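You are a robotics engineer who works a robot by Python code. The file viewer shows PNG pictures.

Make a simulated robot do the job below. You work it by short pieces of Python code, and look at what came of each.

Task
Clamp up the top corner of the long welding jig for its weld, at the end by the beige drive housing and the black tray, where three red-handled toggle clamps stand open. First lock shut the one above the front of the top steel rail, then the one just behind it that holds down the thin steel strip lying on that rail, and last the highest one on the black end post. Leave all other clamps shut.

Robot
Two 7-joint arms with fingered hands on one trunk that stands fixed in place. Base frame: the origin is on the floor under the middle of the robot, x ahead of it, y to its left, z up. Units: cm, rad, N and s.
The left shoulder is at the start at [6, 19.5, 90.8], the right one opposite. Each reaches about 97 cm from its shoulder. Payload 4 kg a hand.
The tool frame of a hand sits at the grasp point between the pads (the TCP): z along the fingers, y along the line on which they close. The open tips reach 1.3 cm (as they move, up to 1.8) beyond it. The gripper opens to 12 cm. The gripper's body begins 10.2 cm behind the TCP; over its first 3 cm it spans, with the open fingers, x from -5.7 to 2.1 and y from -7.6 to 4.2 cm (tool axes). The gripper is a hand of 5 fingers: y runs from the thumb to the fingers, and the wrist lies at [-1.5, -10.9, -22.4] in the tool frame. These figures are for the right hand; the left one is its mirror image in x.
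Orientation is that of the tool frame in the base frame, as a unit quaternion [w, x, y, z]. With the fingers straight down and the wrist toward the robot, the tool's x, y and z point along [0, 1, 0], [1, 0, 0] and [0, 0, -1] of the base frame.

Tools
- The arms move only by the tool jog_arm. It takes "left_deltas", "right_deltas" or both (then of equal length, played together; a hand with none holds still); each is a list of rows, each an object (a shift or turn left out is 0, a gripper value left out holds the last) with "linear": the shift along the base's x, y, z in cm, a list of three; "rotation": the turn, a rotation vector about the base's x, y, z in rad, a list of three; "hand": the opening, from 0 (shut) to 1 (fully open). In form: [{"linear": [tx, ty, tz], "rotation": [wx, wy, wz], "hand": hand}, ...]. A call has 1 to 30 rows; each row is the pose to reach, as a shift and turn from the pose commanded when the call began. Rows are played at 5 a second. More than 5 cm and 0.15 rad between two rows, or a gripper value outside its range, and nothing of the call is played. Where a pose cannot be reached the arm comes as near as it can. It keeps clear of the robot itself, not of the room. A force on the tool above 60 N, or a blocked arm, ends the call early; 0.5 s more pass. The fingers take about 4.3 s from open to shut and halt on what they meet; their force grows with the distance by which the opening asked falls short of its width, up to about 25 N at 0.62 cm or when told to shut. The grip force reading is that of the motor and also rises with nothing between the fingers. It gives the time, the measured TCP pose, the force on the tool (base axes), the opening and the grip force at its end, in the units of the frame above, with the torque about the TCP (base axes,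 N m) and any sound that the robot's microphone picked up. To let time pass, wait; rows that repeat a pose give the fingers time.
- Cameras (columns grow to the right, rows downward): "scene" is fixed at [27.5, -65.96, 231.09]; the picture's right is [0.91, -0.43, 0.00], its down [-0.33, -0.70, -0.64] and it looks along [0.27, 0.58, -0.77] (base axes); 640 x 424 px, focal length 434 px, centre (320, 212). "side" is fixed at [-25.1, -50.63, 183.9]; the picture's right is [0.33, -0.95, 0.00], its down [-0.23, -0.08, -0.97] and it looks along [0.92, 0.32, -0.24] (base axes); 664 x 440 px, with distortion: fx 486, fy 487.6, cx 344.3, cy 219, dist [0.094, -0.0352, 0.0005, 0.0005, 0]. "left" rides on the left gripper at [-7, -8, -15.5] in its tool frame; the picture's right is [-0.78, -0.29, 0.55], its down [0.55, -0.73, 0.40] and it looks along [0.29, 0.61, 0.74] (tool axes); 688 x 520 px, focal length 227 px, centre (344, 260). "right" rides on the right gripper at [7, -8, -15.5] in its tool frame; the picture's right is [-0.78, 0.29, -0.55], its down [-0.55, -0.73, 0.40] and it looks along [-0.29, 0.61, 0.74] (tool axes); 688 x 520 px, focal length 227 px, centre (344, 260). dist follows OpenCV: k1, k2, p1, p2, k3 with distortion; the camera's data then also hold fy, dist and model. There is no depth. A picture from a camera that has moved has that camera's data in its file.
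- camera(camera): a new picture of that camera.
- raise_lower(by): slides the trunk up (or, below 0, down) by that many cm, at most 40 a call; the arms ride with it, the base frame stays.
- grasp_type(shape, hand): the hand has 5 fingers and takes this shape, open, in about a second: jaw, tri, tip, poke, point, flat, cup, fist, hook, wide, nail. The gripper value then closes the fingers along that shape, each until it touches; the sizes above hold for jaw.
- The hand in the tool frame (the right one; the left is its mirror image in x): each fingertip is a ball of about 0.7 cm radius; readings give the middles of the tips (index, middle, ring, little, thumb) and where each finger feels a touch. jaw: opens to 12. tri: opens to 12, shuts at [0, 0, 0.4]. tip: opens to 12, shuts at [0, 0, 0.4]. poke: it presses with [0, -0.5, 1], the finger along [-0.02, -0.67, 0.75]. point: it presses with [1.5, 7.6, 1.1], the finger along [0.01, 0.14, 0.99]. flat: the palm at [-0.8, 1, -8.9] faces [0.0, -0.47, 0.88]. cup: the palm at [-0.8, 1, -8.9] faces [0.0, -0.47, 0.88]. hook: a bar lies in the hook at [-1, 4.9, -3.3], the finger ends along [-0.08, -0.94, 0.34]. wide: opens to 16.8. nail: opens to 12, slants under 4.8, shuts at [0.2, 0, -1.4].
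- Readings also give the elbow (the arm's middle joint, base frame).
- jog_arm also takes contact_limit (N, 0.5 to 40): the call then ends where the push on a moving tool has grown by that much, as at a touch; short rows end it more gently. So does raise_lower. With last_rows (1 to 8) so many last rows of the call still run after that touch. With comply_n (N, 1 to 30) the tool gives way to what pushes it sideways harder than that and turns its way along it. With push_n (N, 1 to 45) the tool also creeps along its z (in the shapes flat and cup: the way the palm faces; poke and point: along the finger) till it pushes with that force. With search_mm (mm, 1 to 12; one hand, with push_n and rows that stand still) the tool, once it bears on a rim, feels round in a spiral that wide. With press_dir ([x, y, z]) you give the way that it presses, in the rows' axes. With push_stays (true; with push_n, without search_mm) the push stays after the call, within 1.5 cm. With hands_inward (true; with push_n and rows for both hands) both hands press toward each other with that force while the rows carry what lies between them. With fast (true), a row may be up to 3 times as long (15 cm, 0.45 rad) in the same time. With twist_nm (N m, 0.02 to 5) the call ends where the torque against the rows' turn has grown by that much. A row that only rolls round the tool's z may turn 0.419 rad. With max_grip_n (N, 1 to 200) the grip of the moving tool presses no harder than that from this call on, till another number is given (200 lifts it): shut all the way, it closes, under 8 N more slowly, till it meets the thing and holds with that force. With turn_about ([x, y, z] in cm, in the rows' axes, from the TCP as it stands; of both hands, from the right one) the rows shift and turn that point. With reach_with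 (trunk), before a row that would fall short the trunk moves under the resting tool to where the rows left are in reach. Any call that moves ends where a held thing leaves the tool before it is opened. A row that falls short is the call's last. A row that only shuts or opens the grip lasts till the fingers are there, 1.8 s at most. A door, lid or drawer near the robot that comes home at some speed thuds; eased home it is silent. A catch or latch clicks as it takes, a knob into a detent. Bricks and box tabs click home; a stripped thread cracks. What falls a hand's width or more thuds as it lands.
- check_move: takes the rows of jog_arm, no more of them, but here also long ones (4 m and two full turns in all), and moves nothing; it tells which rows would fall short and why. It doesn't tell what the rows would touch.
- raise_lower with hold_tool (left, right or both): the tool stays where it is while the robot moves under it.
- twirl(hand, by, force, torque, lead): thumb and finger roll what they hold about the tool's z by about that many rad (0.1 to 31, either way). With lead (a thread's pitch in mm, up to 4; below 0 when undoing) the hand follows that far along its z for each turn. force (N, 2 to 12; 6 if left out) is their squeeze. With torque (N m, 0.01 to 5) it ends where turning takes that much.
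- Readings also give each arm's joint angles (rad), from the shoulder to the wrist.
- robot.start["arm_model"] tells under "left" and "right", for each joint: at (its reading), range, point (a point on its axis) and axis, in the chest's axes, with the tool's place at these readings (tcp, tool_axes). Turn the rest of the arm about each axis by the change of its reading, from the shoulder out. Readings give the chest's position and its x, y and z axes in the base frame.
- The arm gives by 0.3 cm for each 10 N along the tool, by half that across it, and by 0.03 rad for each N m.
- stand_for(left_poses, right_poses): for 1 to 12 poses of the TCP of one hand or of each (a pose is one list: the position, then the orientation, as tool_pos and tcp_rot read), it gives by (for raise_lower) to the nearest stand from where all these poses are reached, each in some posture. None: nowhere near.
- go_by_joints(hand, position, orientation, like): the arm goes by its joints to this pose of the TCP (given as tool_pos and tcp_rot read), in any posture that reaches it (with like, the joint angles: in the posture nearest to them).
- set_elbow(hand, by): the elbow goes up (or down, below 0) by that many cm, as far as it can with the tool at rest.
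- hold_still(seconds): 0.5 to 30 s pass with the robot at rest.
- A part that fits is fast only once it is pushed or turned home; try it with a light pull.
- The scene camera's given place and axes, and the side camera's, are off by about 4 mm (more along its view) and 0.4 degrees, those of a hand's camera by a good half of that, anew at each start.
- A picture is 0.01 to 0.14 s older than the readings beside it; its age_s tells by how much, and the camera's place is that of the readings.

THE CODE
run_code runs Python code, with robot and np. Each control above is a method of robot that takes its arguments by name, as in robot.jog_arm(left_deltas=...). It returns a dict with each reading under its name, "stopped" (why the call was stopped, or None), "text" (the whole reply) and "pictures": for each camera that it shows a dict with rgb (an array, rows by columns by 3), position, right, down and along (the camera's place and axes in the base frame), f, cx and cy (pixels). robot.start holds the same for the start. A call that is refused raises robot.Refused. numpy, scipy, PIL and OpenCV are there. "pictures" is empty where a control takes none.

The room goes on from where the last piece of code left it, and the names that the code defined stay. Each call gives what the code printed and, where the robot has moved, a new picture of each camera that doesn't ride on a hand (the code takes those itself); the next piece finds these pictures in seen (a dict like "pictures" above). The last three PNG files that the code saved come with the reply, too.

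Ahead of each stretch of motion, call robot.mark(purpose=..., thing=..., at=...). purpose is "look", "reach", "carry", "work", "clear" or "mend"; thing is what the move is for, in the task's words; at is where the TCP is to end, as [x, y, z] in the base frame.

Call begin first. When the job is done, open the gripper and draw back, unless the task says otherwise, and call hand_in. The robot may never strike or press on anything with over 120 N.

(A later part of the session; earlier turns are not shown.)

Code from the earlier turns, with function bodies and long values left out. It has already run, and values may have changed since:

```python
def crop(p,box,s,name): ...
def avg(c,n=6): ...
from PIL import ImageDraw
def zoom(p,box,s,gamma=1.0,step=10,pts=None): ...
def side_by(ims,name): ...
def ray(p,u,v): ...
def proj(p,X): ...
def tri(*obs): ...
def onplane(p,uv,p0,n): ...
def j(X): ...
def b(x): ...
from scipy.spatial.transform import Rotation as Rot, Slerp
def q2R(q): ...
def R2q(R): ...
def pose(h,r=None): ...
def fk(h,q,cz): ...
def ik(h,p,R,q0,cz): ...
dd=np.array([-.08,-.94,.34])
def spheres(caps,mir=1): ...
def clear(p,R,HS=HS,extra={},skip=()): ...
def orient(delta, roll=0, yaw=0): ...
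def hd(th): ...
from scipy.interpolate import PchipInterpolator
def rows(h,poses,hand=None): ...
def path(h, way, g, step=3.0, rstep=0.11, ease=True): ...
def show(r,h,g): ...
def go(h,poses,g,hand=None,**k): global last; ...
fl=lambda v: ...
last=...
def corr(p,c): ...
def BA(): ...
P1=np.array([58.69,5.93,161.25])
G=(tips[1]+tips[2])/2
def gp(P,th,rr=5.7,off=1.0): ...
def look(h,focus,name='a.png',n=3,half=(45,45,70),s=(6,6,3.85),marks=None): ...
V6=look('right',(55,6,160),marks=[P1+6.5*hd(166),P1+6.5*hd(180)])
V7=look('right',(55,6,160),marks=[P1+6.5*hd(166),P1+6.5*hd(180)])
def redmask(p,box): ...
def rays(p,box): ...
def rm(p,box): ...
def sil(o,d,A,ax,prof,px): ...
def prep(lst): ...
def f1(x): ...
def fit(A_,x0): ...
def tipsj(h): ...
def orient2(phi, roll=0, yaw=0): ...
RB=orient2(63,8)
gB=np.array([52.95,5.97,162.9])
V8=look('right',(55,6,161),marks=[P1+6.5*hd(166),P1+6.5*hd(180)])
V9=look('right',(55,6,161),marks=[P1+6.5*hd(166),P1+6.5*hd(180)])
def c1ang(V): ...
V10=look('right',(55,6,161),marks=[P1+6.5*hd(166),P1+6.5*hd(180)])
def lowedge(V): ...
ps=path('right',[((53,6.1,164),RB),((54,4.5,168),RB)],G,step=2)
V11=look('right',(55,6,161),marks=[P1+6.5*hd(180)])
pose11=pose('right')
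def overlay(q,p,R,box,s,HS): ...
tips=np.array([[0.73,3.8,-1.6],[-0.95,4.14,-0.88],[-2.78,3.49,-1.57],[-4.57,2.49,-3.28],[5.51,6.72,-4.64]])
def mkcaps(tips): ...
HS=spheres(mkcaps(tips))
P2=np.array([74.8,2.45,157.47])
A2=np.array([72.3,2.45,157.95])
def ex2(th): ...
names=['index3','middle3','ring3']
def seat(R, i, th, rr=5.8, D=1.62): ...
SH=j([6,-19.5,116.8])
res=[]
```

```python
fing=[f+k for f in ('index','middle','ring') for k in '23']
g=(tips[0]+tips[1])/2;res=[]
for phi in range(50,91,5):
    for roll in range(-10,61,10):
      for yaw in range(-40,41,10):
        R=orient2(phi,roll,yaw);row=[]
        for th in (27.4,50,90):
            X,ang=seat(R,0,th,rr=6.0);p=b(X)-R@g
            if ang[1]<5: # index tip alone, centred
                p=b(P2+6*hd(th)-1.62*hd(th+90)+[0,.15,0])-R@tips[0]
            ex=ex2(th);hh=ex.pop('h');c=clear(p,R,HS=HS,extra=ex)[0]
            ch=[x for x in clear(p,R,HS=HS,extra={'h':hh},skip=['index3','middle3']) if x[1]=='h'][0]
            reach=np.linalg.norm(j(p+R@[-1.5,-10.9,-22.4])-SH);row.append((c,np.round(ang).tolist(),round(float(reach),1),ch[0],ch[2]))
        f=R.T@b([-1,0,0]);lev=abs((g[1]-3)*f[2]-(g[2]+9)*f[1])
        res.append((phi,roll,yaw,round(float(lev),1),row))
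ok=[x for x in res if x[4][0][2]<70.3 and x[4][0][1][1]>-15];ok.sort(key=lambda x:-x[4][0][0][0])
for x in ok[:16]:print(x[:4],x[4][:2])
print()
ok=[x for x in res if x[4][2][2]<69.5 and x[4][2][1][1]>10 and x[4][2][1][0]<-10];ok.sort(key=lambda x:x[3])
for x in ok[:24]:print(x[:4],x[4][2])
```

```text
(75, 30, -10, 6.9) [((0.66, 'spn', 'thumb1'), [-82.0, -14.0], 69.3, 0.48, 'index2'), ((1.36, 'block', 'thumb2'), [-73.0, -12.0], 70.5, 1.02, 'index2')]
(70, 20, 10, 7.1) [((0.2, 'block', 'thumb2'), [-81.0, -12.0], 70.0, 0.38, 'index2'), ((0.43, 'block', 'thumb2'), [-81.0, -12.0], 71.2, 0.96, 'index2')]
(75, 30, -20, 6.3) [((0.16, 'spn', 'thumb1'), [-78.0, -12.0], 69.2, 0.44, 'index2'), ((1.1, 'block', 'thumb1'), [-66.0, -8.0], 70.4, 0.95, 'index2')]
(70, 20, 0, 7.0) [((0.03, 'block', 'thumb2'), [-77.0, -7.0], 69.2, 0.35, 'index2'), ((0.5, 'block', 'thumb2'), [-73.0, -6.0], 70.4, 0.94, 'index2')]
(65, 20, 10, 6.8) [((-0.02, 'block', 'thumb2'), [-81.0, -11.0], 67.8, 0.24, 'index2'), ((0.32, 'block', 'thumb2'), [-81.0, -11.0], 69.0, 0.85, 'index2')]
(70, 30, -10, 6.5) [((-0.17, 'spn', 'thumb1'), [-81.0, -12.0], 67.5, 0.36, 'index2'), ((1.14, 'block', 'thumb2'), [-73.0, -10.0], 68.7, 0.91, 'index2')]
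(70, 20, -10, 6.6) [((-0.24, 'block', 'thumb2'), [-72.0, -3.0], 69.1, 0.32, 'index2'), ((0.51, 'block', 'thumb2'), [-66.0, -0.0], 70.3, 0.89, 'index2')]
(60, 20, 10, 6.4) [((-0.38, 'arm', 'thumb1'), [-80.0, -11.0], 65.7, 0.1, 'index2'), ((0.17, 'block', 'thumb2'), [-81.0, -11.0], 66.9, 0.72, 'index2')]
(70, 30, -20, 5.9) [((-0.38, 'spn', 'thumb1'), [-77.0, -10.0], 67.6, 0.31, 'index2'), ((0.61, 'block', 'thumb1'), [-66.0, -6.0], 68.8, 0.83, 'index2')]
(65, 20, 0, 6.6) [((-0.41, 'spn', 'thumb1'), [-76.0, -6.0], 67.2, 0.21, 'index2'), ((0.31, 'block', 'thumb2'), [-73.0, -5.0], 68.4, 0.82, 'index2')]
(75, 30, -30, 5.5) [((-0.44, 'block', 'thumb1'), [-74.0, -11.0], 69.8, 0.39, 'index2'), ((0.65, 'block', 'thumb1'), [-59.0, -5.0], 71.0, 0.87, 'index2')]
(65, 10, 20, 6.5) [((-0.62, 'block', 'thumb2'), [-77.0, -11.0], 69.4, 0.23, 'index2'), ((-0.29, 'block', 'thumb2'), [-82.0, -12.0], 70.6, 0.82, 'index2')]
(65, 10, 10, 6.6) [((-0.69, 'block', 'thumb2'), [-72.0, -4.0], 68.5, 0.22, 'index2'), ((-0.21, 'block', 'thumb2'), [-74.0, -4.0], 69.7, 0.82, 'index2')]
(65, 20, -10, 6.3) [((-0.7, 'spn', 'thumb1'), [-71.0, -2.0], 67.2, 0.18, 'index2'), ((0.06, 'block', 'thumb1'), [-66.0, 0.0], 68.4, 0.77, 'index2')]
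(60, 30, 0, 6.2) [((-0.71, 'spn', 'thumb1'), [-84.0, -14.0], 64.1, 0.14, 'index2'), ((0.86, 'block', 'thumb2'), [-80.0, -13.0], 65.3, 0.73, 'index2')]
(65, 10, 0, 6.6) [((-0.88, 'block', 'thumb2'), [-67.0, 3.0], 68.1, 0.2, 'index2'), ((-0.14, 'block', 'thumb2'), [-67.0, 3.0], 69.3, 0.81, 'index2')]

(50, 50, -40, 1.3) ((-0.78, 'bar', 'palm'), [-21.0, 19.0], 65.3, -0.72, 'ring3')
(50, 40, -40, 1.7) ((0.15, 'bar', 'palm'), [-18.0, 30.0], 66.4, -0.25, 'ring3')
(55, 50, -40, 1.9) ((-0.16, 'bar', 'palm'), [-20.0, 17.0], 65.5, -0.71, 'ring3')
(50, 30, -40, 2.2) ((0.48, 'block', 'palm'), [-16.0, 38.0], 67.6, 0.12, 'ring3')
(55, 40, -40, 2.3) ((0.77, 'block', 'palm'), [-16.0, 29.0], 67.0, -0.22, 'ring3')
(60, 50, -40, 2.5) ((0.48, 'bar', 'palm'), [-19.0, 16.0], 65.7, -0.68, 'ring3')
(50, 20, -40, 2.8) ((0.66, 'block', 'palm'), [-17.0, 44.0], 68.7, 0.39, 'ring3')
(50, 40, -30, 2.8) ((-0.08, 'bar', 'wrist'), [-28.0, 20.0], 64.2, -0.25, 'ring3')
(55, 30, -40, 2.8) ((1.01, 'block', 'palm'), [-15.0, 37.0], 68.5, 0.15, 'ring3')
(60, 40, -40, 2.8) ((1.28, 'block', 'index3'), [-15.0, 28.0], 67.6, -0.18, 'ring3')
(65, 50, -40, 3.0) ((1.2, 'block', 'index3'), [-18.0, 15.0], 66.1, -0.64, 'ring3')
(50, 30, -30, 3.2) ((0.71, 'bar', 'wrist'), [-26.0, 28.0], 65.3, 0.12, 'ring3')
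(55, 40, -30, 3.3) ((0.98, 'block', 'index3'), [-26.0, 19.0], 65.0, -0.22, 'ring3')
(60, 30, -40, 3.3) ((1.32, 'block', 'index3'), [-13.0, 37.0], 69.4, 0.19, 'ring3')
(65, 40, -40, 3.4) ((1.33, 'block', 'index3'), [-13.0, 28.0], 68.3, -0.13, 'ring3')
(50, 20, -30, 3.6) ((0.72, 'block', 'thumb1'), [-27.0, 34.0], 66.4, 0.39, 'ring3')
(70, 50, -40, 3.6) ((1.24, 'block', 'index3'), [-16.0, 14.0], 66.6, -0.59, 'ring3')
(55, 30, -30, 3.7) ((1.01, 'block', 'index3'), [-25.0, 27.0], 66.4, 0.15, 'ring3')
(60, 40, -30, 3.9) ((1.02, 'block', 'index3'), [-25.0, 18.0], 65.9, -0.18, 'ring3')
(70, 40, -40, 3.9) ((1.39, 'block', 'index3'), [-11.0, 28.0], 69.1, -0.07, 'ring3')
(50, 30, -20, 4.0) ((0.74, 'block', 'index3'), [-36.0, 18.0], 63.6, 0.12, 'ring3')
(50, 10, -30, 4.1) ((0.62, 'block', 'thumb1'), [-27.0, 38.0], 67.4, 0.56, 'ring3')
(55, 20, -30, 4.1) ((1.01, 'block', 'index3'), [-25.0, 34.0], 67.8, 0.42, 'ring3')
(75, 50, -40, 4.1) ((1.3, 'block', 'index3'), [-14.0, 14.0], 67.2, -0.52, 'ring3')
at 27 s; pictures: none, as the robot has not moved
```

```python
M=tips[1].copy()
def arc2(th):
    t=np.clip((th-27)/(80-27),0,1);t2=np.clip((th-40)/(84-40),0,1)
    R=orient2(76-14*t2,42-6*t2,-12-21*t);a_=np.radians(-15+35*t);rr=5.9-.85*t
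    return P2+rr*hd(th)-1.62*(np.cos(a_)*hd(th+90)+np.sin(a_)*np.array([0,1,0])),R
def armclear(h,p,R,q0,extra):
    qq,e=ik(h,p,R,q0,116.8);F=fk(h,qq,116.8);E,Wr=F[2][3],F[2][5]
    C=np.array([E+(Wr-E)*t for t in np.linspace(0,1,20)])
    return qq,round(float(e),2),j(E),j(Wr),clear(np.zeros(3),np.eye(3),HS=(np.array(['fore']*20),C,np.full(20,5.)),extra=extra)[0]
X0,RC=arc2(19)
mid=Slerp([0,1],Rot.from_matrix([RB,RC]))
ps=path('right',[((68,0.5,169),orient2(65,30,-6)),((81,1,166.5),orient2(70,42,-12)),((83.8,2.2,161.5),orient2(72,42,-12)),((83.2,2.8,158.6),orient2(75,42,-12))],M,step=2.5)
q=np.array(last['right_joint angles'])
for p,R in ps:
    a_=armclear('right',p,R,q,ex2(27.4));q=a_[0];print(j(p+R@M),clear(p,R,HS=HS,extra=ex2(27.4))[:2],*a_[1:])
print(robot.check_move(right_deltas=rows('right',ps))['text'])
arc=[]
for th in (19,27.4,35,45,55,65,75,87,90):
    X,R=arc2(th);p=b(X)-R@M;arc.append((p,R));ex=ex2(max(th,27.4));a_=armclear('right',p,R,q,ex);q=a_[0]
    print(th,X,j(p+R@tips[0]),clear(p,R,HS=HS,extra=ex,skip=['middle3'])[:3],*a_[1:])
print(q,robot.check_move(right_deltas=rows('right',ps+arc))['text'])
```

```text
[ 55.46   4.84 168.18] [(5.36, 'c1h', 'middle3'), (5.61, 'c1base', 'middle3')] 0.0 [ 25.21 -18.   150.45] [ 32.34   2.38 180.27] (20.16, 'c1h', 'fore')
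[ 56.74   4.12 168.4 ] [(5.58, 'c1base', 'middle3'), (5.73, 'c1h', 'middle3')] 0.0 [ 25.23 -18.17 150.41] [ 33.6    1.43 180.42] (19.7, 'c1h', 'fore')
[ 58.24   3.33 168.61] [(5.72, 'bar', 'middle3'), (5.87, 'c1base', 'middle3')] 0.0 [ 25.28 -18.3  150.36] [ 35.09   0.35 180.54] (19.15, 'c1h', 'fore')
[ 59.94   2.51 168.77] [(5.91, 'bar', 'middle3'), (6.26, 'c1base', 'middle3')] 0.0 [ 25.38 -18.34 150.33] [ 36.77  -0.78 180.6 ] (18.52, 'c1h', 'fore')
[ 61.82   1.73 168.89] [(6.3, 'bar', 'middle3'), (6.87, 'c1base', 'middle3')] 0.0 [ 25.57 -18.24 150.31] [ 38.63  -1.89 180.57] (17.83, 'c1h', 'fore')
[ 63.84   1.08 168.96] [(6.65, 'bar', 'middle3'), (7.13, 'block', 'middle3')] 0.0 [ 25.87 -17.93 150.32] [ 40.63  -2.88 180.47] (17.05, 'c1h', 'fore')
[ 65.99   0.64 168.99] [(5.98, 'block', 'middle3'), (6.89, 'bar', 'middle3')] 0.0 [ 26.33 -17.34 150.36] [ 42.74  -3.68 180.3 ] (16.17, 'c1h', 'fore')
[ 68.23   0.5  169.  ] [(5.13, 'block', 'middle3'), (6.14, 'spn', 'middle3')] 0.0 [ 27.02 -16.34 150.39] [ 44.94  -4.15 180.09] (15.13, 'c1h', 'fore')
[ 70.7    0.52 168.88] [(4.83, 'block', 'middle3'), (5.06, 'spn', 'middle3')] 0.0 [ 28.18 -14.59 150.37] [ 47.44  -4.35 179.95] (13.74, 'c1h', 'fore')
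[ 73.33   0.58 168.59] [(4.61, 'block', 'middle3'), (4.63, 'spn', 'ring3')] 0.0 [ 29.71 -12.48 150.13] [ 50.1   -4.5  179.61] (12.11, 'c1h', 'fore')
[ 75.92   0.67 168.14] [(4.28, 'block', 'middle3'), (4.62, 'spn', 'ring3')] 0.01 [ 31.72  -9.96 149.48] [ 52.71  -4.62 179.11] (10.18, 'c1h', 'fore')
[ 78.26   0.78 167.56] [(3.9, 'block', 'middle3'), (4.64, 'spn', 'ring3')] 0.06 [ 34.56  -6.75 148.02] [ 55.03  -4.72 178.42] (7.74, 'c1h', 'fore')
[ 80.17   0.92 166.9 ] [(3.67, 'block', 'index3'), (4.82, 'spn', 'ring3')] 0.26 [ 36.11  -6.71 147.14] [ 56.82  -4.79 177.48] (6.86, 'c1h', 'fore')
[ 81.59   1.1  166.05] [(3.73, 'block', 'index3'), (3.85, 'h', 'ring3')] 0.33 [ 37.24  -7.01 146.46] [ 58.27  -4.81 176.6 ] (6.43, 'c1h', 'fore')
[ 82.85   1.51 164.41] [(2.43, 'h', 'ring3'), (3.93, 'block', 'index3')] 0.04 [ 38.06  -6.88 145.9 ] [ 59.88  -4.59 175.47] (5.87, 'c1h', 'fore')
[ 83.65   1.96 162.56] [(1.38, 'h', 'ring3'), (3.9, 'block', 'thumb1')] 0.02 [ 37.19 -11.25 146.54] [ 60.84  -4.32 173.85] (6.56, 'rail', 'fore')
[ 83.78   2.31 161.01] [(1.03, 'h', 'ring3'), (2.58, 'block', 'thumb1')] 0.01 [ 36.15 -12.92 147.05] [ 61.17  -4.24 172.53] (6.25, 'rail', 'fore')
[ 83.57   2.58 159.69] [(1.21, 'h', 'ring3'), (1.67, 'block', 'thumb1')] 0.0 [ 35.23 -13.84 147.46] [ 61.27  -4.37 171.58] (6.08, 'rail', 'fore')
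[ 83.2   2.8 158.6] [(1.05, 'h', 'index3'), (1.13, 'block', 'thumb1')] 0.0 [ 34.25 -14.48 147.9 ] [ 61.15  -4.47 170.77] (6.03, 'rail', 'fore')
right hand would fall short: row 14 (row 14: the arm is stretched; short by 0.8 cm and 0.017 rad; another posture of the arm reaches the last pose; with reach_with the robot looks for a place from which the rows are in reach)
right fingertips at the last pose, as now bent (base frame): [[61.1, -55.9, 160.3], [60.7, -56.8, 158.8], [58.8, -57.1, 157.9], [56.2, -57.1, 157.8], [63.2, -56.9, 166.3]]
19 [ 80.89   2.87 157.91] [ 80.57   3.79 159.49] [(-0.32, 'h', 'index3'), (0.54, 'spn', 'thumb1'), (0.87, 'block', 'thumb2')] 0.0 [ 31.05 -15.25 149.25] [ 59.09  -4.69 170.34] (7.18, 'bar', 'fore')
27.4 [ 80.75   2.86 158.79] [ 80.44   3.79 160.37] [(-0.5, 'h', 'index3'), (1.11, 'block', 'thumb2'), (1.29, 'c2base', 'little3')] 0.0 [ 31.67 -15.05 149.03] [ 58.93  -4.64 171.22] (7.61, 'c1base', 'fore')
35 [ 80.44   2.72 159.47] [ 80.18   3.66 161.05] [(-0.57, 'h', 'index3'), (1.31, 'block', 'index3'), (1.57, 'c2body', 'little3')] 0.0 [ 31.87 -14.81 148.98] [ 58.25  -3.62 171.9 ] (7.28, 'c1base', 'fore')
45 [ 79.91   2.54 160.29] [ 79.7    3.53 161.86] [(-0.57, 'h', 'index3'), (1.06, 'block', 'index3'), (1.48, 'c2body', 'little3')] 0.0 [ 31.85 -14.53 149.04] [ 57.06  -1.62 172.45] (6.19, 'c1h', 'fore')
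55 [ 79.25   2.35 161.01] [ 79.1    3.42 162.53] [(-0.48, 'h', 'index3'), (0.85, 'block', 'index3'), (1.77, 'c2body', 'little3')] 0.0 [ 31.9  -14.2  149.06] [ 55.75   1.08 172.55] (4.52, 'c1h', 'fore')
65 [ 78.48   2.17 161.59] [ 78.4    3.3  163.06] [(-0.36, 'h', 'index3'), (0.85, 'block', 'index3'), (2.04, 'c2body', 'ring3')] 0.0 [ 32.38 -13.68 148.93] [ 54.67   3.81 172.44] (2.95, 'c1h', 'fore')
75 [ 77.63   1.98 162.02] [ 77.63   3.18 163.44] [(-0.2, 'h', 'index3'), (0.97, 'block', 'index3'), (2.32, 'c2body', 'ring3')] 0.0 [ 33.14 -12.91 148.67] [ 53.86   6.53 172.1 ] (1.53, 'c1h', 'fore')
87 [ 76.58   1.9  162.43] [ 76.64   3.15 163.81] [(-0.14, 'h', 'ring3'), (1.0, 'block', 'index3'), (2.45, 'bar', 'palm')] 0.0 [ 33.31 -12.51 148.62] [ 52.95   8.35 171.76] (1.01, 'c1h', 'fore')
90 [ 76.32   1.9  162.52] [ 76.37   3.15 163.89] [(-0.14, 'h', 'ring3'), (1.0, 'block', 'index3'), (2.54, 'bar', 'palm')] 0.0 [ 33.14 -12.59 148.7 ] [ 52.69   8.35 171.85] (1.21, 'c1h', 'fore')
[ 0.48  0.16  0.86  1.12 -1.63  1.47  1.74] right hand would fall short: row 14 (row 14: the arm is stretched; short by 0.8 cm and 0.017 rad; another posture of the arm reaches the last pose; with reach_with the robot looks for a place from which the rows are in reach)
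right fingertips at the last pose, as now bent (base frame): [[56.1, -51.7, 164.1], [55.2, -52.5, 162.7], [53.4, -52.0, 161.9], [51.0, -50.8, 161.7], [57.9, -52.5, 170.2]]
at 27 s; pictures: scene, side
```

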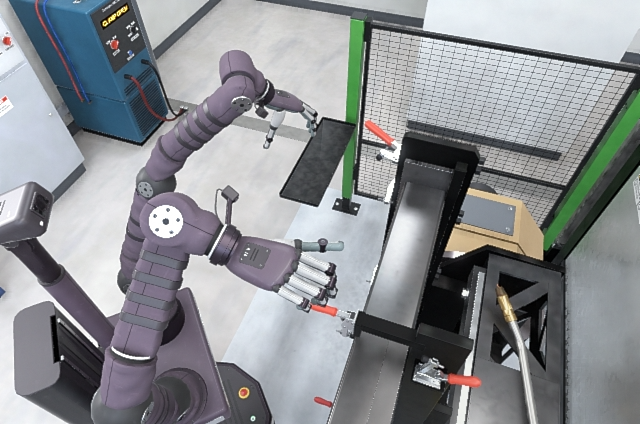

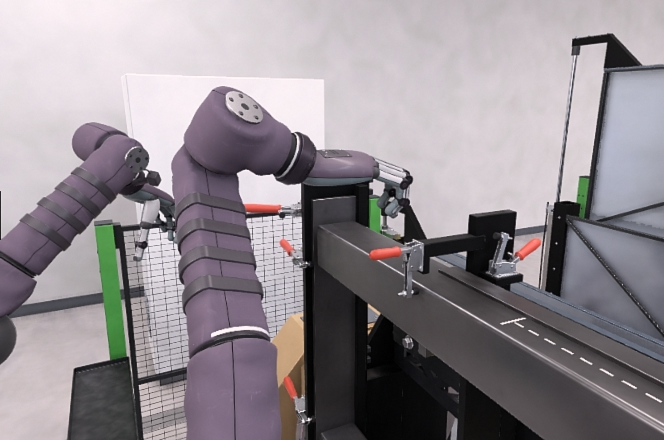

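```python
for o in [(62,32,-25),(58,28,-22),(55,25,-20),(60,25,-25),(55,20,-22),(60,30,-18),(65,33,-25),(50,15,-22)]:
    R=orient2(*o);X,ang=seat(R,0,88,rr=6.0);p=b(X)-R@g;f=R.T@b([-1,0,0]);lev=abs((g[1]-3)*f[2]-(g[2]+9)*f[1])
    print(o,np.round(ang),round(lev,1),clear(p,R,HS=HS,extra=ex2(88),skip=['middle3','index3'])[:3],armclear('right',p,R,q,ex2(88))[2:])
def arc2(th):
    k=[19,27.4,45,62,80,100]
    I=lambda v:float(PchipInterpolator(k,v)(th))
    R=orient2(I([75,75,71,63,58,58]),I([41,41,36,30,27,27]),I([-8,-8,-12,-18,-22,-22]));a_=np.radians(I([-34,-34,-22,-2,20,20]));rr=I([5.9,5.9,5.7,5.4,5.25,5.25])
    return P2+rr*hd(th)-1.62*(np.cos(a_)*hd(th+90)+np.sin(a_)*np.array([0,1,0])),R
ps=path('right',[((68,0,167.5),orient2(63,30,-4)),((80.5,0.5,164.5),orient2(68,43,-8)),((83.7,2.2,161),orient2(71,43,-8)),((83,3.1,158.4),orient2(74,42,-8))],M,step=2.5)
q=np.array(last['right_joint angles'])
for p,R in ps:
    a_=armclear('right',p,R,q,ex2(27.4));q=a_[0];print(j(p+R@M),clear(p,R,HS=HS,extra=ex2(27.4))[:2],*a_[1:])
arc=[]
for th in (19,27.4,35,45,55,65,75,87,90):
    X,R=arc2(th);p=b(X)-R@M;arc.append((p,R));ex=ex2(max(th,27.4));a_=armclear('right',p,R,q,ex);q=a_[0]
    print(th,X,j(p+R@tips[0]),clear(p,R,HS=HS,extra=ex,skip=['middle3'])[:3],*a_[1:])
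print(q,robot.check_move(right_deltas=rows('right',ps+arc))['text'])
```

```text
(62, 32, -25) [-30.  19.] 4.8 [(0.1, 'h', 'ring3'), (0.89, 'block', 'index3'), (3.07, 'c2body', 'ring3')] (array([ 31.38, -13.77, 149.35]), array([ 52.5 ,   5.64, 172.45]), (2.89, 'c1h', 'fore'))
(58, 28, -22) [-34.  19.] 4.8 [(0.2, 'h', 'ring3'), (0.8, 'block', 'index3'), (2.8, 'bar', 'wrist')] (array([ 30.56, -14.16, 149.62]), array([ 52.17,   6.03, 171.56]), (2.41, 'c1h', 'fore'))
(55, 25, -20) [-37.  20.] 4.7 [(0.27, 'h', 'ring3'), (0.74, 'block', 'index3'), (2.31, 'bar', 'wrist')] (array([ 29.85, -14.48, 149.84]), array([ 51.91,   6.29, 170.78]), (1.98, 'c1h', 'fore'))
(60, 25, -25) [-30.  25.] 4.8 [(0.3, 'h', 'ring3'), (0.89, 'block', 'index3'), (3.45, 'c2body', 'ring3')] (array([ 32.93, -12.77, 148.78]), array([ 52.75,   7.1 , 172.63]), (2.06, 'c1h', 'fore'))
(55, 20, -22) [-34.  25.] 4.7 [(0.39, 'h', 'ring3'), (0.78, 'block', 'index3'), (2.65, 'bar', 'wrist')] (array([ 31.74, -13.56, 149.22]), array([ 52.29,   7.66, 171.21]), (1.48, 'c1h', 'fore'))
(60, 30, -18) [-37.  14.] 5.2 [(0.15, 'h', 'ring3'), (0.72, 'block', 'index3'), (3.17, 'c2body', 'ring3')] (array([ 29.06, -14.79, 150.06]), array([ 52.12,   3.67, 172.04]), (3.85, 'c1h', 'fore'))
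(65, 33, -25) [-29.  18.] 5.0 [(0.09, 'h', 'ring3'), (0.92, 'block', 'index3'), (3.03, 'c2body', 'ring3')] (array([ 31.67, -13.62, 149.24]), array([ 52.75,   4.64, 173.29]), (3.64, 'c1h', 'fore'))
(50, 15, -22) [-36.  28.] 4.4 [(0.46, 'h', 'ring3'), (0.62, 'block', 'thumb1'), (1.52, 'bar', 'wrist')] (array([ 31.42, -13.79, 149.33]), array([ 52.11,   9.05, 169.48]), (0.23, 'c1h', 'fore'))
[ 55.48   4.76 167.96] [(5.16, 'c1h', 'middle3'), (5.4, 'c1base', 'middle3')] 0.0 [ 25.09 -18.36 150.39] [ 32.33   2.27 180.  ] (20.16, 'c1h', 'fore')
[ 56.78   3.95 167.95] [(5.15, 'c1base', 'middle3'), (5.33, 'c1h', 'middle3')] 0.0 [ 24.96 -18.93 150.26] [ 33.6    1.16 179.86] (19.66, 'c1h', 'fore')
[ 58.33   3.05 167.92] [(5.12, 'bar', 'middle3'), (5.28, 'c1base', 'middle3')] 0.0 [ 24.84 -19.48 150.12] [ 35.1   -0.08 179.66] (19.07, 'c1h', 'fore')
[ 60.08   2.13 167.87] [(5.2, 'bar', 'middle3'), (5.56, 'c1base', 'middle3')] 0.0 [ 24.77 -19.93 150.  ] [ 36.81  -1.37 179.41] (18.36, 'c1h', 'fore')
[ 62.02   1.27 167.8 ] [(5.55, 'bar', 'middle3'), (6.2, 'c1base', 'middle3')] 0.0 [ 24.79 -20.2  149.91] [ 38.68  -2.63 179.09] (17.61, 'c1h', 'fore')
[ 64.1    0.56 167.71] [(5.87, 'bar', 'middle3'), (6.69, 'block', 'middle3')] 0.0 [ 24.92 -20.24 149.87] [ 40.7   -3.74 178.71] (16.76, 'c1h', 'fore')
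[ 66.3    0.11 167.6 ] [(5.56, 'block', 'index3'), (6.07, 'bar', 'middle3')] 0.0 [ 25.21 -19.98 149.89] [ 42.83  -4.6  178.27] (15.84, 'c1h', 'fore')
[ 68.6    0.   167.46] [(4.49, 'block', 'index3'), (4.91, 'spn', 'middle3')] 0.0 [ 25.74 -19.27 149.99] [ 45.08  -5.11 177.86] (14.83, 'c1h', 'fore')
[ 71.07   0.03 167.18] [(3.64, 'spn', 'middle3'), (4.07, 'block', 'index3')] 0.0 [ 26.62 -17.98 150.12] [ 47.63  -5.46 177.55] (13.75, 'c1h', 'fore')
[ 73.63   0.09 166.72] [(3.29, 'spn', 'middle3'), (3.51, 'arm', 'middle3')] 0.0 [ 27.65 -16.51 150.18] [ 50.26  -5.78 177.05] (12.67, 'c1h', 'fore')
[ 76.1    0.19 166.13] [(3.41, 'spn', 'middle3'), (3.49, 'block', 'index3')] 0.0 [ 28.82 -14.98 150.11] [ 52.8   -6.06 176.39] (11.59, 'c1h', 'fore')
[ 78.34   0.32 165.42] [(3.13, 'block', 'index3'), (3.47, 'spn', 'ring3')] 0.0 [ 30.04 -13.56 149.89] [ 55.11  -6.29 175.6 ] (10.61, 'c1h', 'fore')
[ 80.22   0.47 164.64] [(3.03, 'block', 'index3'), (3.03, 'h', 'middle3')] 0.0 [ 31.15 -12.48 149.58] [ 57.05  -6.47 174.74] (9.84, 'c1h', 'fore')
[ 81.92   0.89 163.58] [(2.14, 'h', 'middle3'), (3.52, 'block', 'index3')] 0.0 [ 32.63 -11.1  149.05] [ 58.98  -6.41 173.95] (8.87, 'c1h', 'fore')
[ 83.3    1.66 162.15] [(1.33, 'h', 'ring3'), (3.93, 'block', 'thumb1')] 0.0 [ 33.62 -10.35 148.61] [ 60.61  -5.97 172.83] (7.64, 'rail', 'fore')
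[ 83.7    2.29 160.78] [(1.13, 'h', 'ring3'), (2.65, 'block', 'thumb1')] 0.0 [ 33.45 -10.71 148.68] [ 61.27  -5.65 171.79] (6.85, 'rail', 'fore')
[ 83.48   2.74 159.51] [(1.24, 'h', 'index3'), (1.68, 'block', 'thumb1')] 0.0 [ 32.98 -11.31 148.88] [ 61.43  -5.52 171.02] (6.53, 'rail', 'fore')
[ 83.    3.1 158.4] [(1.01, 'h', 'index3'), (1.05, 'block', 'thumb1')] 0.0 [ 32.27 -12.12 149.14] [ 61.26  -5.42 170.31] (6.34, 'rail', 'fore')
19 [ 80.82   3.36 158.12] [ 80.43   4.29 159.68] [(-0.04, 'h', 'index3'), (0.36, 'block', 'thumb2'), (0.62, 'spn', 'thumb1')] 0.0 [ 30.58 -13.79 149.66] [ 59.36  -5.23 170.5 ] (7.59, 'bar', 'fore')
27.4 [ 80.66   3.36 158.99] [ 80.27   4.29 160.55] [(0.02, 'h', 'index3'), (0.77, 'block', 'thumb2'), (1.42, 'spn', 'thumb1')] 0.0 [ 30.96 -13.22 149.58] [ 59.2   -5.22 171.36] (7.97, 'c1base', 'fore')
35 [ 80.39   3.28 159.68] [ 80.01   4.27 161.22] [(0.0, 'h', 'ring3'), (0.86, 'block', 'index3'), (1.59, 'c2body', 'little3')] 0.0 [ 30.98 -12.91 149.61] [ 58.56  -4.32 172.06] (7.61, 'c1h', 'fore')
45 [ 79.89   3.06 160.44] [ 79.56   4.17 161.89] [(-0.11, 'h', 'ring3'), (0.52, 'block', 'index3'), (1.68, 'c2body', 'little3')] 0.0 [ 30.66 -12.75 149.75] [ 57.2   -1.85 172.6 ] (6.17, 'c1h', 'fore')
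55 [ 79.27   2.75 161.07] [ 78.99   4.02 162.41] [(-0.15, 'h', 'ring3'), (0.26, 'block', 'index3'), (2.1, 'c2body', 'little3')] 0.0 [ 30.2  -12.9  149.91] [ 55.63   1.32 172.32] (4.24, 'c1h', 'fore')
65 [ 78.53   2.39 161.65] [ 78.33   3.76 162.88] [(-0.09, 'h', 'index3'), (0.39, 'block', 'index3'), (2.35, 'c2body', 'ring3')] 0.0 [ 29.97 -12.88 150.  ] [ 54.4    3.98 171.75] (2.74, 'c1h', 'fore')
75 [ 77.66   1.97 162.16] [ 77.51   3.42 163.32] [(-0.13, 'h', 'index3'), (0.73, 'block', 'index3'), (2.4, 'bar', 'wrist')] 0.0 [ 29.81 -12.9  150.05] [ 53.38   5.83 171.25] (1.9, 'c1h', 'fore')
87 [ 76.59   1.9  162.63] [ 76.46   3.35 163.78] [(0.01, 'h', 'index3'), (0.8, 'block', 'index3'), (2.75, 'bar', 'wrist')] 0.0 [ 29.47 -13.25 150.13] [ 52.31   6.15 171.54] (2.39, 'c1h', 'fore')
90 [ 76.32   1.9  162.72] [ 76.19   3.35 163.87] [(0.06, 'h', 'index3'), (0.8, 'block', 'index3'), (2.84, 'bar', 'wrist')] 0.0 [ 29.37 -13.38 150.15] [ 52.04   6.15 171.62] (2.57, 'c1h', 'fore')
[-0.28  0.05 -0.08  1.2  -1.43  1.26  1.53] every row is in reach
right fingertips at the last pose, as now bent (base frame): [[56.1, -51.5, 164.0], [55.2, -52.5, 162.9], [53.2, -52.4, 162.3], [50.7, -51.6, 162.3], [58.8, -51.2, 169.9]]
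at 27 s; pictures: scene, side
```

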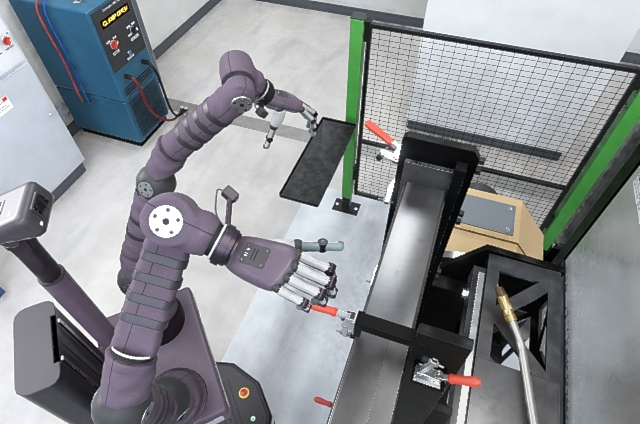

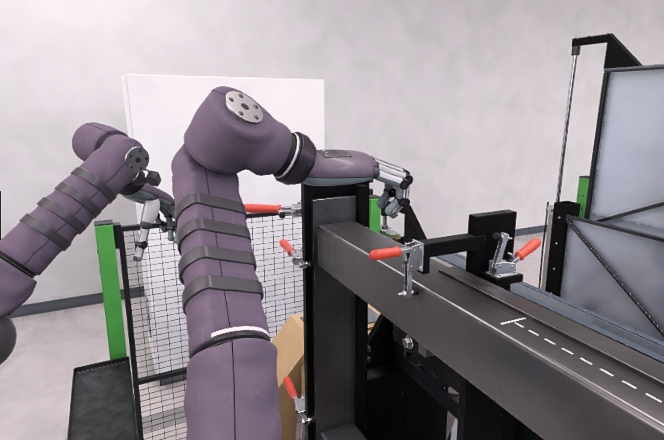

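```python
X,R=arc2(25)
robot.mark(purpose="reach",thing="red handle of the toggle clamp that holds down the thin steel strip",at=fl(b(X)-R@M))
ps=path('right',[((68,0,167.5),orient2(63,30,-4)),((80.5,0.5,164.5),orient2(68,43,-8)),((83.6,2.3,160.6),orient2(72,43,-8))],M,step=2.5)
print(min(clear(p,R,HS=HS,extra=ex2(27.4))[0] for p,R in ps))
r=go('right',ps,M);print(tipsj('right'))
V12=look('right',(78,3,161),marks=[P2+6.5*hd(27.4),(78.4,5,165.3)])
overlay(V12[0],*pose('right'),(340,130,590,330),6,HS).save('b.png');overlay(V12[1],*pose('right'),(330,280,530,424),7,HS).save('c.png')
```

```text
(0.98, 'h', 'ring3')
stopped None | g [ 83.46   2.21 160.8 ] F [0.28 0.57 0.8 ] T [-0.01, -0.01, 0.02] elbow [ 33.33 -10.84 148.97] chest [0.21, -0.06, 116.81]
   clock: 31.6
   right_opening: 3.98
   right_finger_force: 0.0
   right_fingertips: [[0.73, 3.8, -1.6], [-0.95, 4.08, -0.9], [-2.72, 3.43, -1.59], [-4.57, 2.49, -3.28], [5.51, 6.72, -4.64]]
   right_joint angles: [-0.056, 0.173, -0.161, 0.745, -0.55, 1.021, 1.0]
   right joints allow a turn about the tool's z of: [0.175, -1.047]
   trunk travel left (down, up): [-59.0, 0.0]
[[ 83.03   3.11 162.37]
 [ 83.4    2.22 160.8 ]
 [ 82.35   0.75 159.92]
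 [ 80.64  -1.28 159.61]
 [ 84.95   3.74 168.41]]
at 32 s; pictures: scene, side, a.png, b.png, c.png
```

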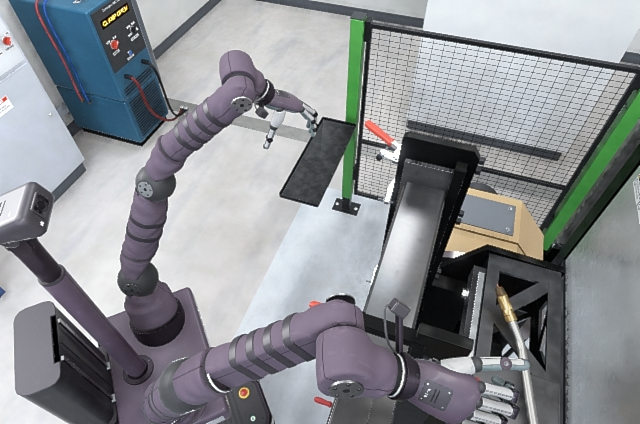

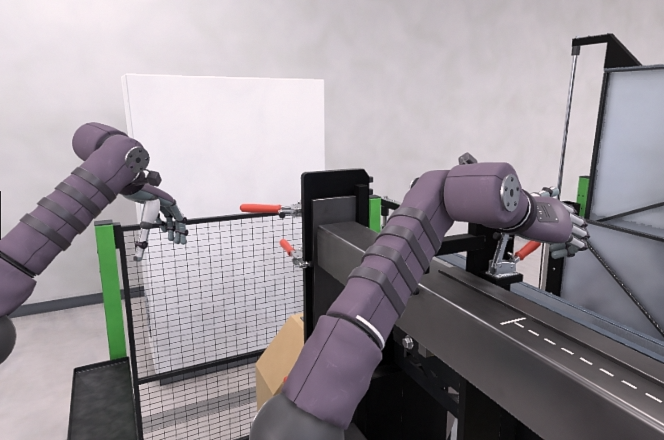

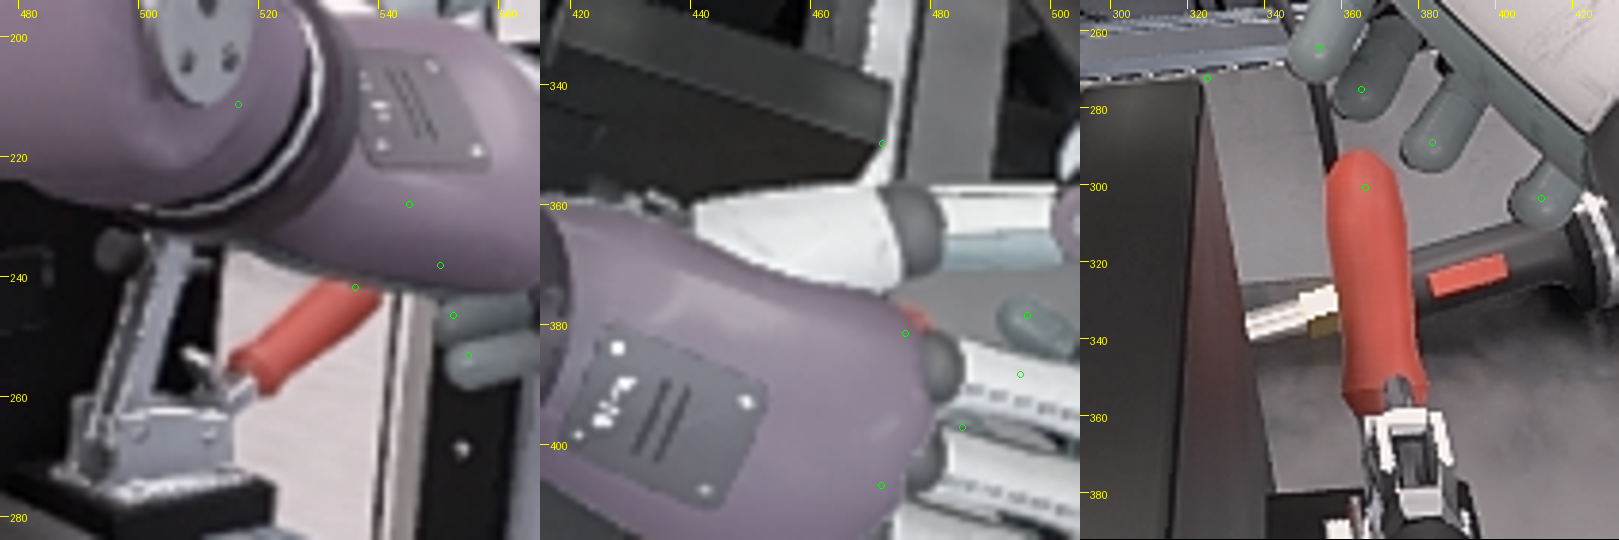

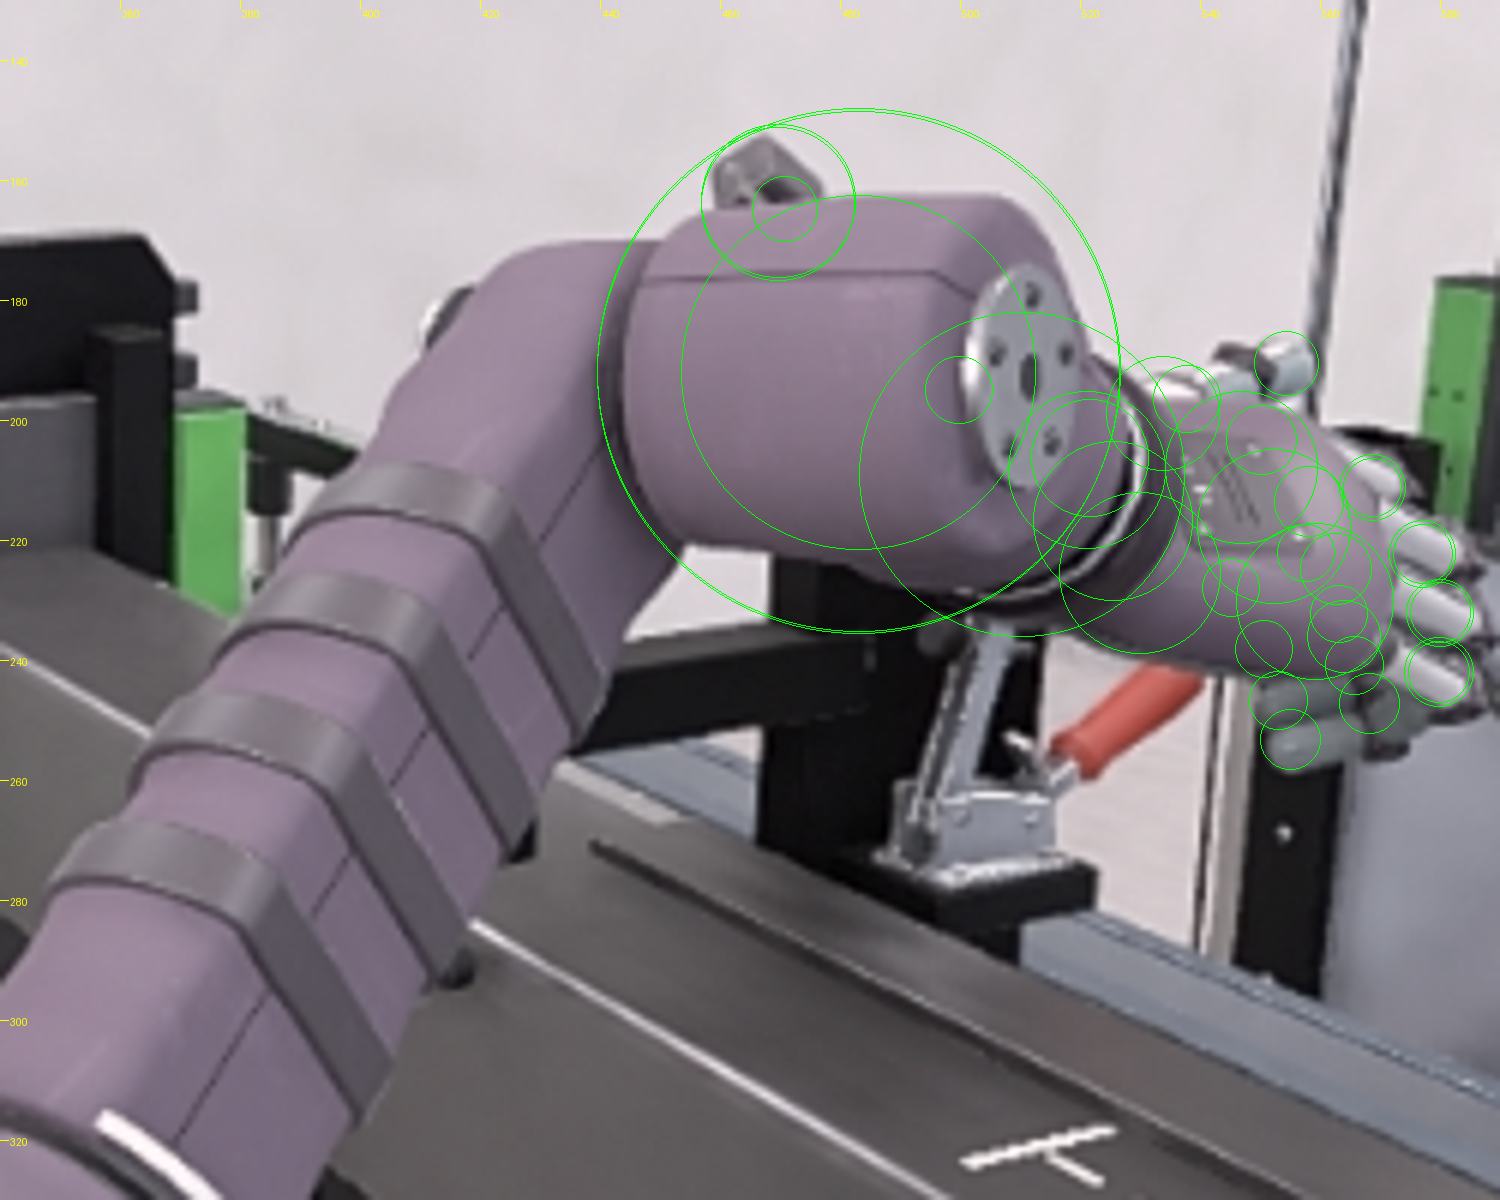

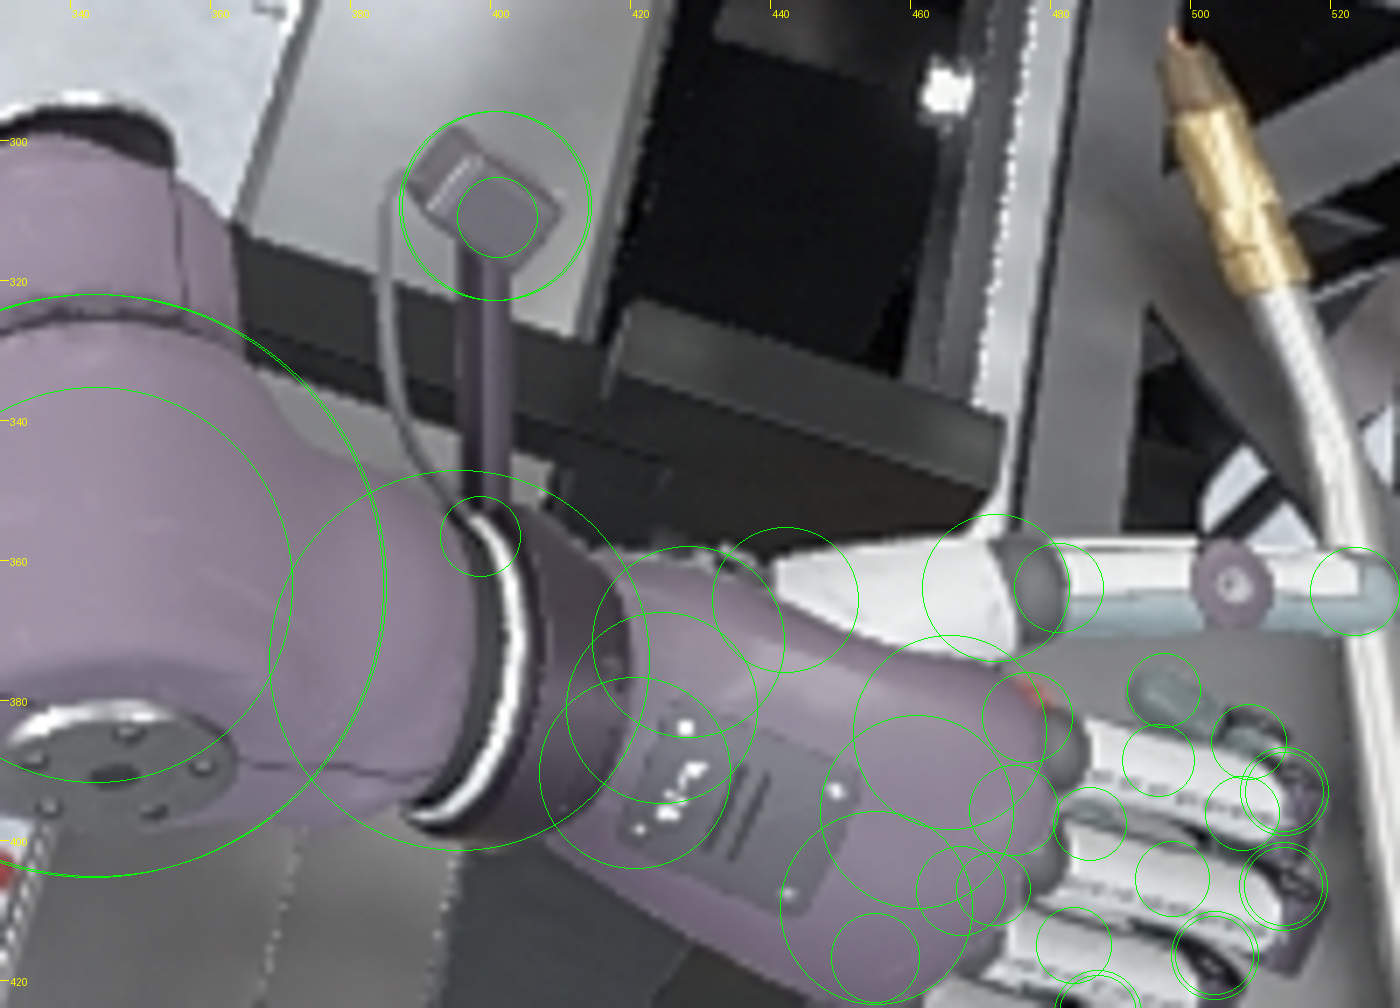

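```python
def armsph(h,qq,cz=116.8):
    F=fk(h,qq,cz);E,E2,Wr=F[2][3],F[2][4],F[2][5];ax=F[3][5]*(1 if h=='right' else -1);d=(Wr-E2)/np.linalg.norm(Wr-E2)
    return spheres([('side',Wr,Wr+6*ax,3.9),('link',Wr+6*ax,Wr+4.5*ax-8*d,3.9),('link2',Wr+4.5*ax-8*d,Wr+1.5*ax-19*d,4.3),('link3',Wr+1.5*ax-19*d,E2,4.8),('elbow',E,E2,5.5)])
AS=armsph('right',last['right_joint angles'])
side_by([overlay(V12[0],np.zeros(3),np.eye(3),(230,130,560,440),2.5,AS),overlay(V12[1],np.zeros(3),np.eye(3),(130,270,430,424),2.5,AS)],'a.png')
q0=np.array(last['right_joint angles'])
for o in [(62,32,-25),(64,33,-25),(70,40,-30),(70,35,-22),(75,40,-28),(70,30,-18),(65,25,-12),(65,15,-10),(60,10,-5),(75,45,-32),(80,50,-38)]:
    R=orient2(*o);X,ang=seat(R,0,88,rr=6.0);p=b(X)-R@g;f=R.T@b([-1,0,0]);lev=abs((g[1]-3)*f[2]-(g[2]+9)*f[1])
    q=q0
    for pp,RR in path('right',[(X,R)],g,step=2,rstep=.1):q,e=ik('right',pp,RR,q,116.8)
    F=fk('right',q,116.8)
    print(o,np.round(ang),round(lev,1),clear(p,R,HS=HS,extra=ex2(88),skip=['middle3','index3'])[:2],j(F[2][3]),j(F[2][5]),round(q[3],2),clear(np.zeros(3),np.eye(3),HS=armsph('right',q),extra=ex2(88))[:2])
```

```text
(62, 32, -25) [-30.  19.] 4.8 [(0.1, 'h', 'ring3'), (0.89, 'block', 'index3')] [ 29.63 -12.66 150.14] [ 52.5    5.63 172.45] 1.14 [(1.05, 'c1h', 'link'), (4.74, 'c1base', 'side')]
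(64, 33, -25) [-29.  18.] 5.0 [(0.08, 'h', 'ring3'), (0.91, 'block', 'index3')] [ 29.67 -12.57 150.13] [ 52.64   4.92 172.97] 1.11 [(1.52, 'c1h', 'link'), (5.11, 'c1base', 'side')]
(70, 40, -30) [-24.  15.] 4.9 [(-0.14, 'h', 'ring3'), (1.05, 'block', 'index3')] [ 29.78 -12.37 150.11] [ 52.91   3.99 173.59] 1.07 [(2.17, 'c1h', 'link'), (5.62, 'c1base', 'link')]
(70, 35, -22) [-30.  13.] 5.7 [(0.08, 'h', 'ring3'), (0.88, 'block', 'index3')] [ 29.78 -12.59 150.09] [ 53.26   1.69 174.52] 1.01 [(3.59, 'c1h', 'link'), (6.68, 'c1base', 'link')]
(75, 40, -28) [-24.  14.] 5.5 [(-0.07, 'h', 'ring3'), (1.05, 'block', 'index3')] [ 30.09 -11.91 150.04] [ 53.55   1.53 174.94] 0.96 [(3.71, 'c1h', 'link2'), (6.97, 'c1base', 'link')]
(70, 30, -18) [-34.  14.] 6.1 [(0.26, 'h', 'ring3'), (0.8, 'block', 'index3')] [ 30.29 -11.56 149.99] [ 53.68   1.07 175.36] 0.92 [(4.05, 'c1h', 'link2'), (7.31, 'c1base', 'link')]
(65, 25, -12) [-41.  12.] 6.1 [(0.36, 'h', 'ring3'), (0.63, 'block', 'index3')] [ 29.49 -13.3  150.12] [ 53.13   0.91 174.42] 1.03 [(3.88, 'c1h', 'link'), (6.77, 'c1base', 'link')]
(65, 15, -10) [-43.  17.] 6.3 [(0.57, 'h', 'ring3'), (0.59, 'block', 'index3')] [ 30.49 -10.9  149.95] [ 53.53   2.06 175.5 ] 0.91 [(3.63, 'c1h', 'link2'), (7.23, 'c1base', 'link')]
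(60, 10, -5) [-50.  14.] 6.1 [(0.45, 'block', 'index3'), (0.6, 'h', 'ring3')] [ 29.23 -13.75 150.16] [ 52.71   1.68 173.89] 1.08 [(3.2, 'c1h', 'link'), (6.27, 'c1base', 'side')]
(75, 45, -32) [-22.  11.] 5.0 [(-0.33, 'h', 'ring3'), (1.09, 'block', 'index3')] [ 29.52 -13.11 150.13] [ 53.03   2.32 173.84] 1.06 [(2.91, 'c1h', 'link'), (6.11, 'c1base', 'side')]
(80, 50, -38) [-18.   8.] 4.8 [(-0.56, 'h', 'ring3'), (1.19, 'block', 'index3')] [ 29.41 -13.35 150.14] [ 53.02   2.13 173.71] 1.07 [(2.92, 'c1h', 'link'), (6.06, 'c1base', 'side')]
at 32 s; pictures: a.png
```

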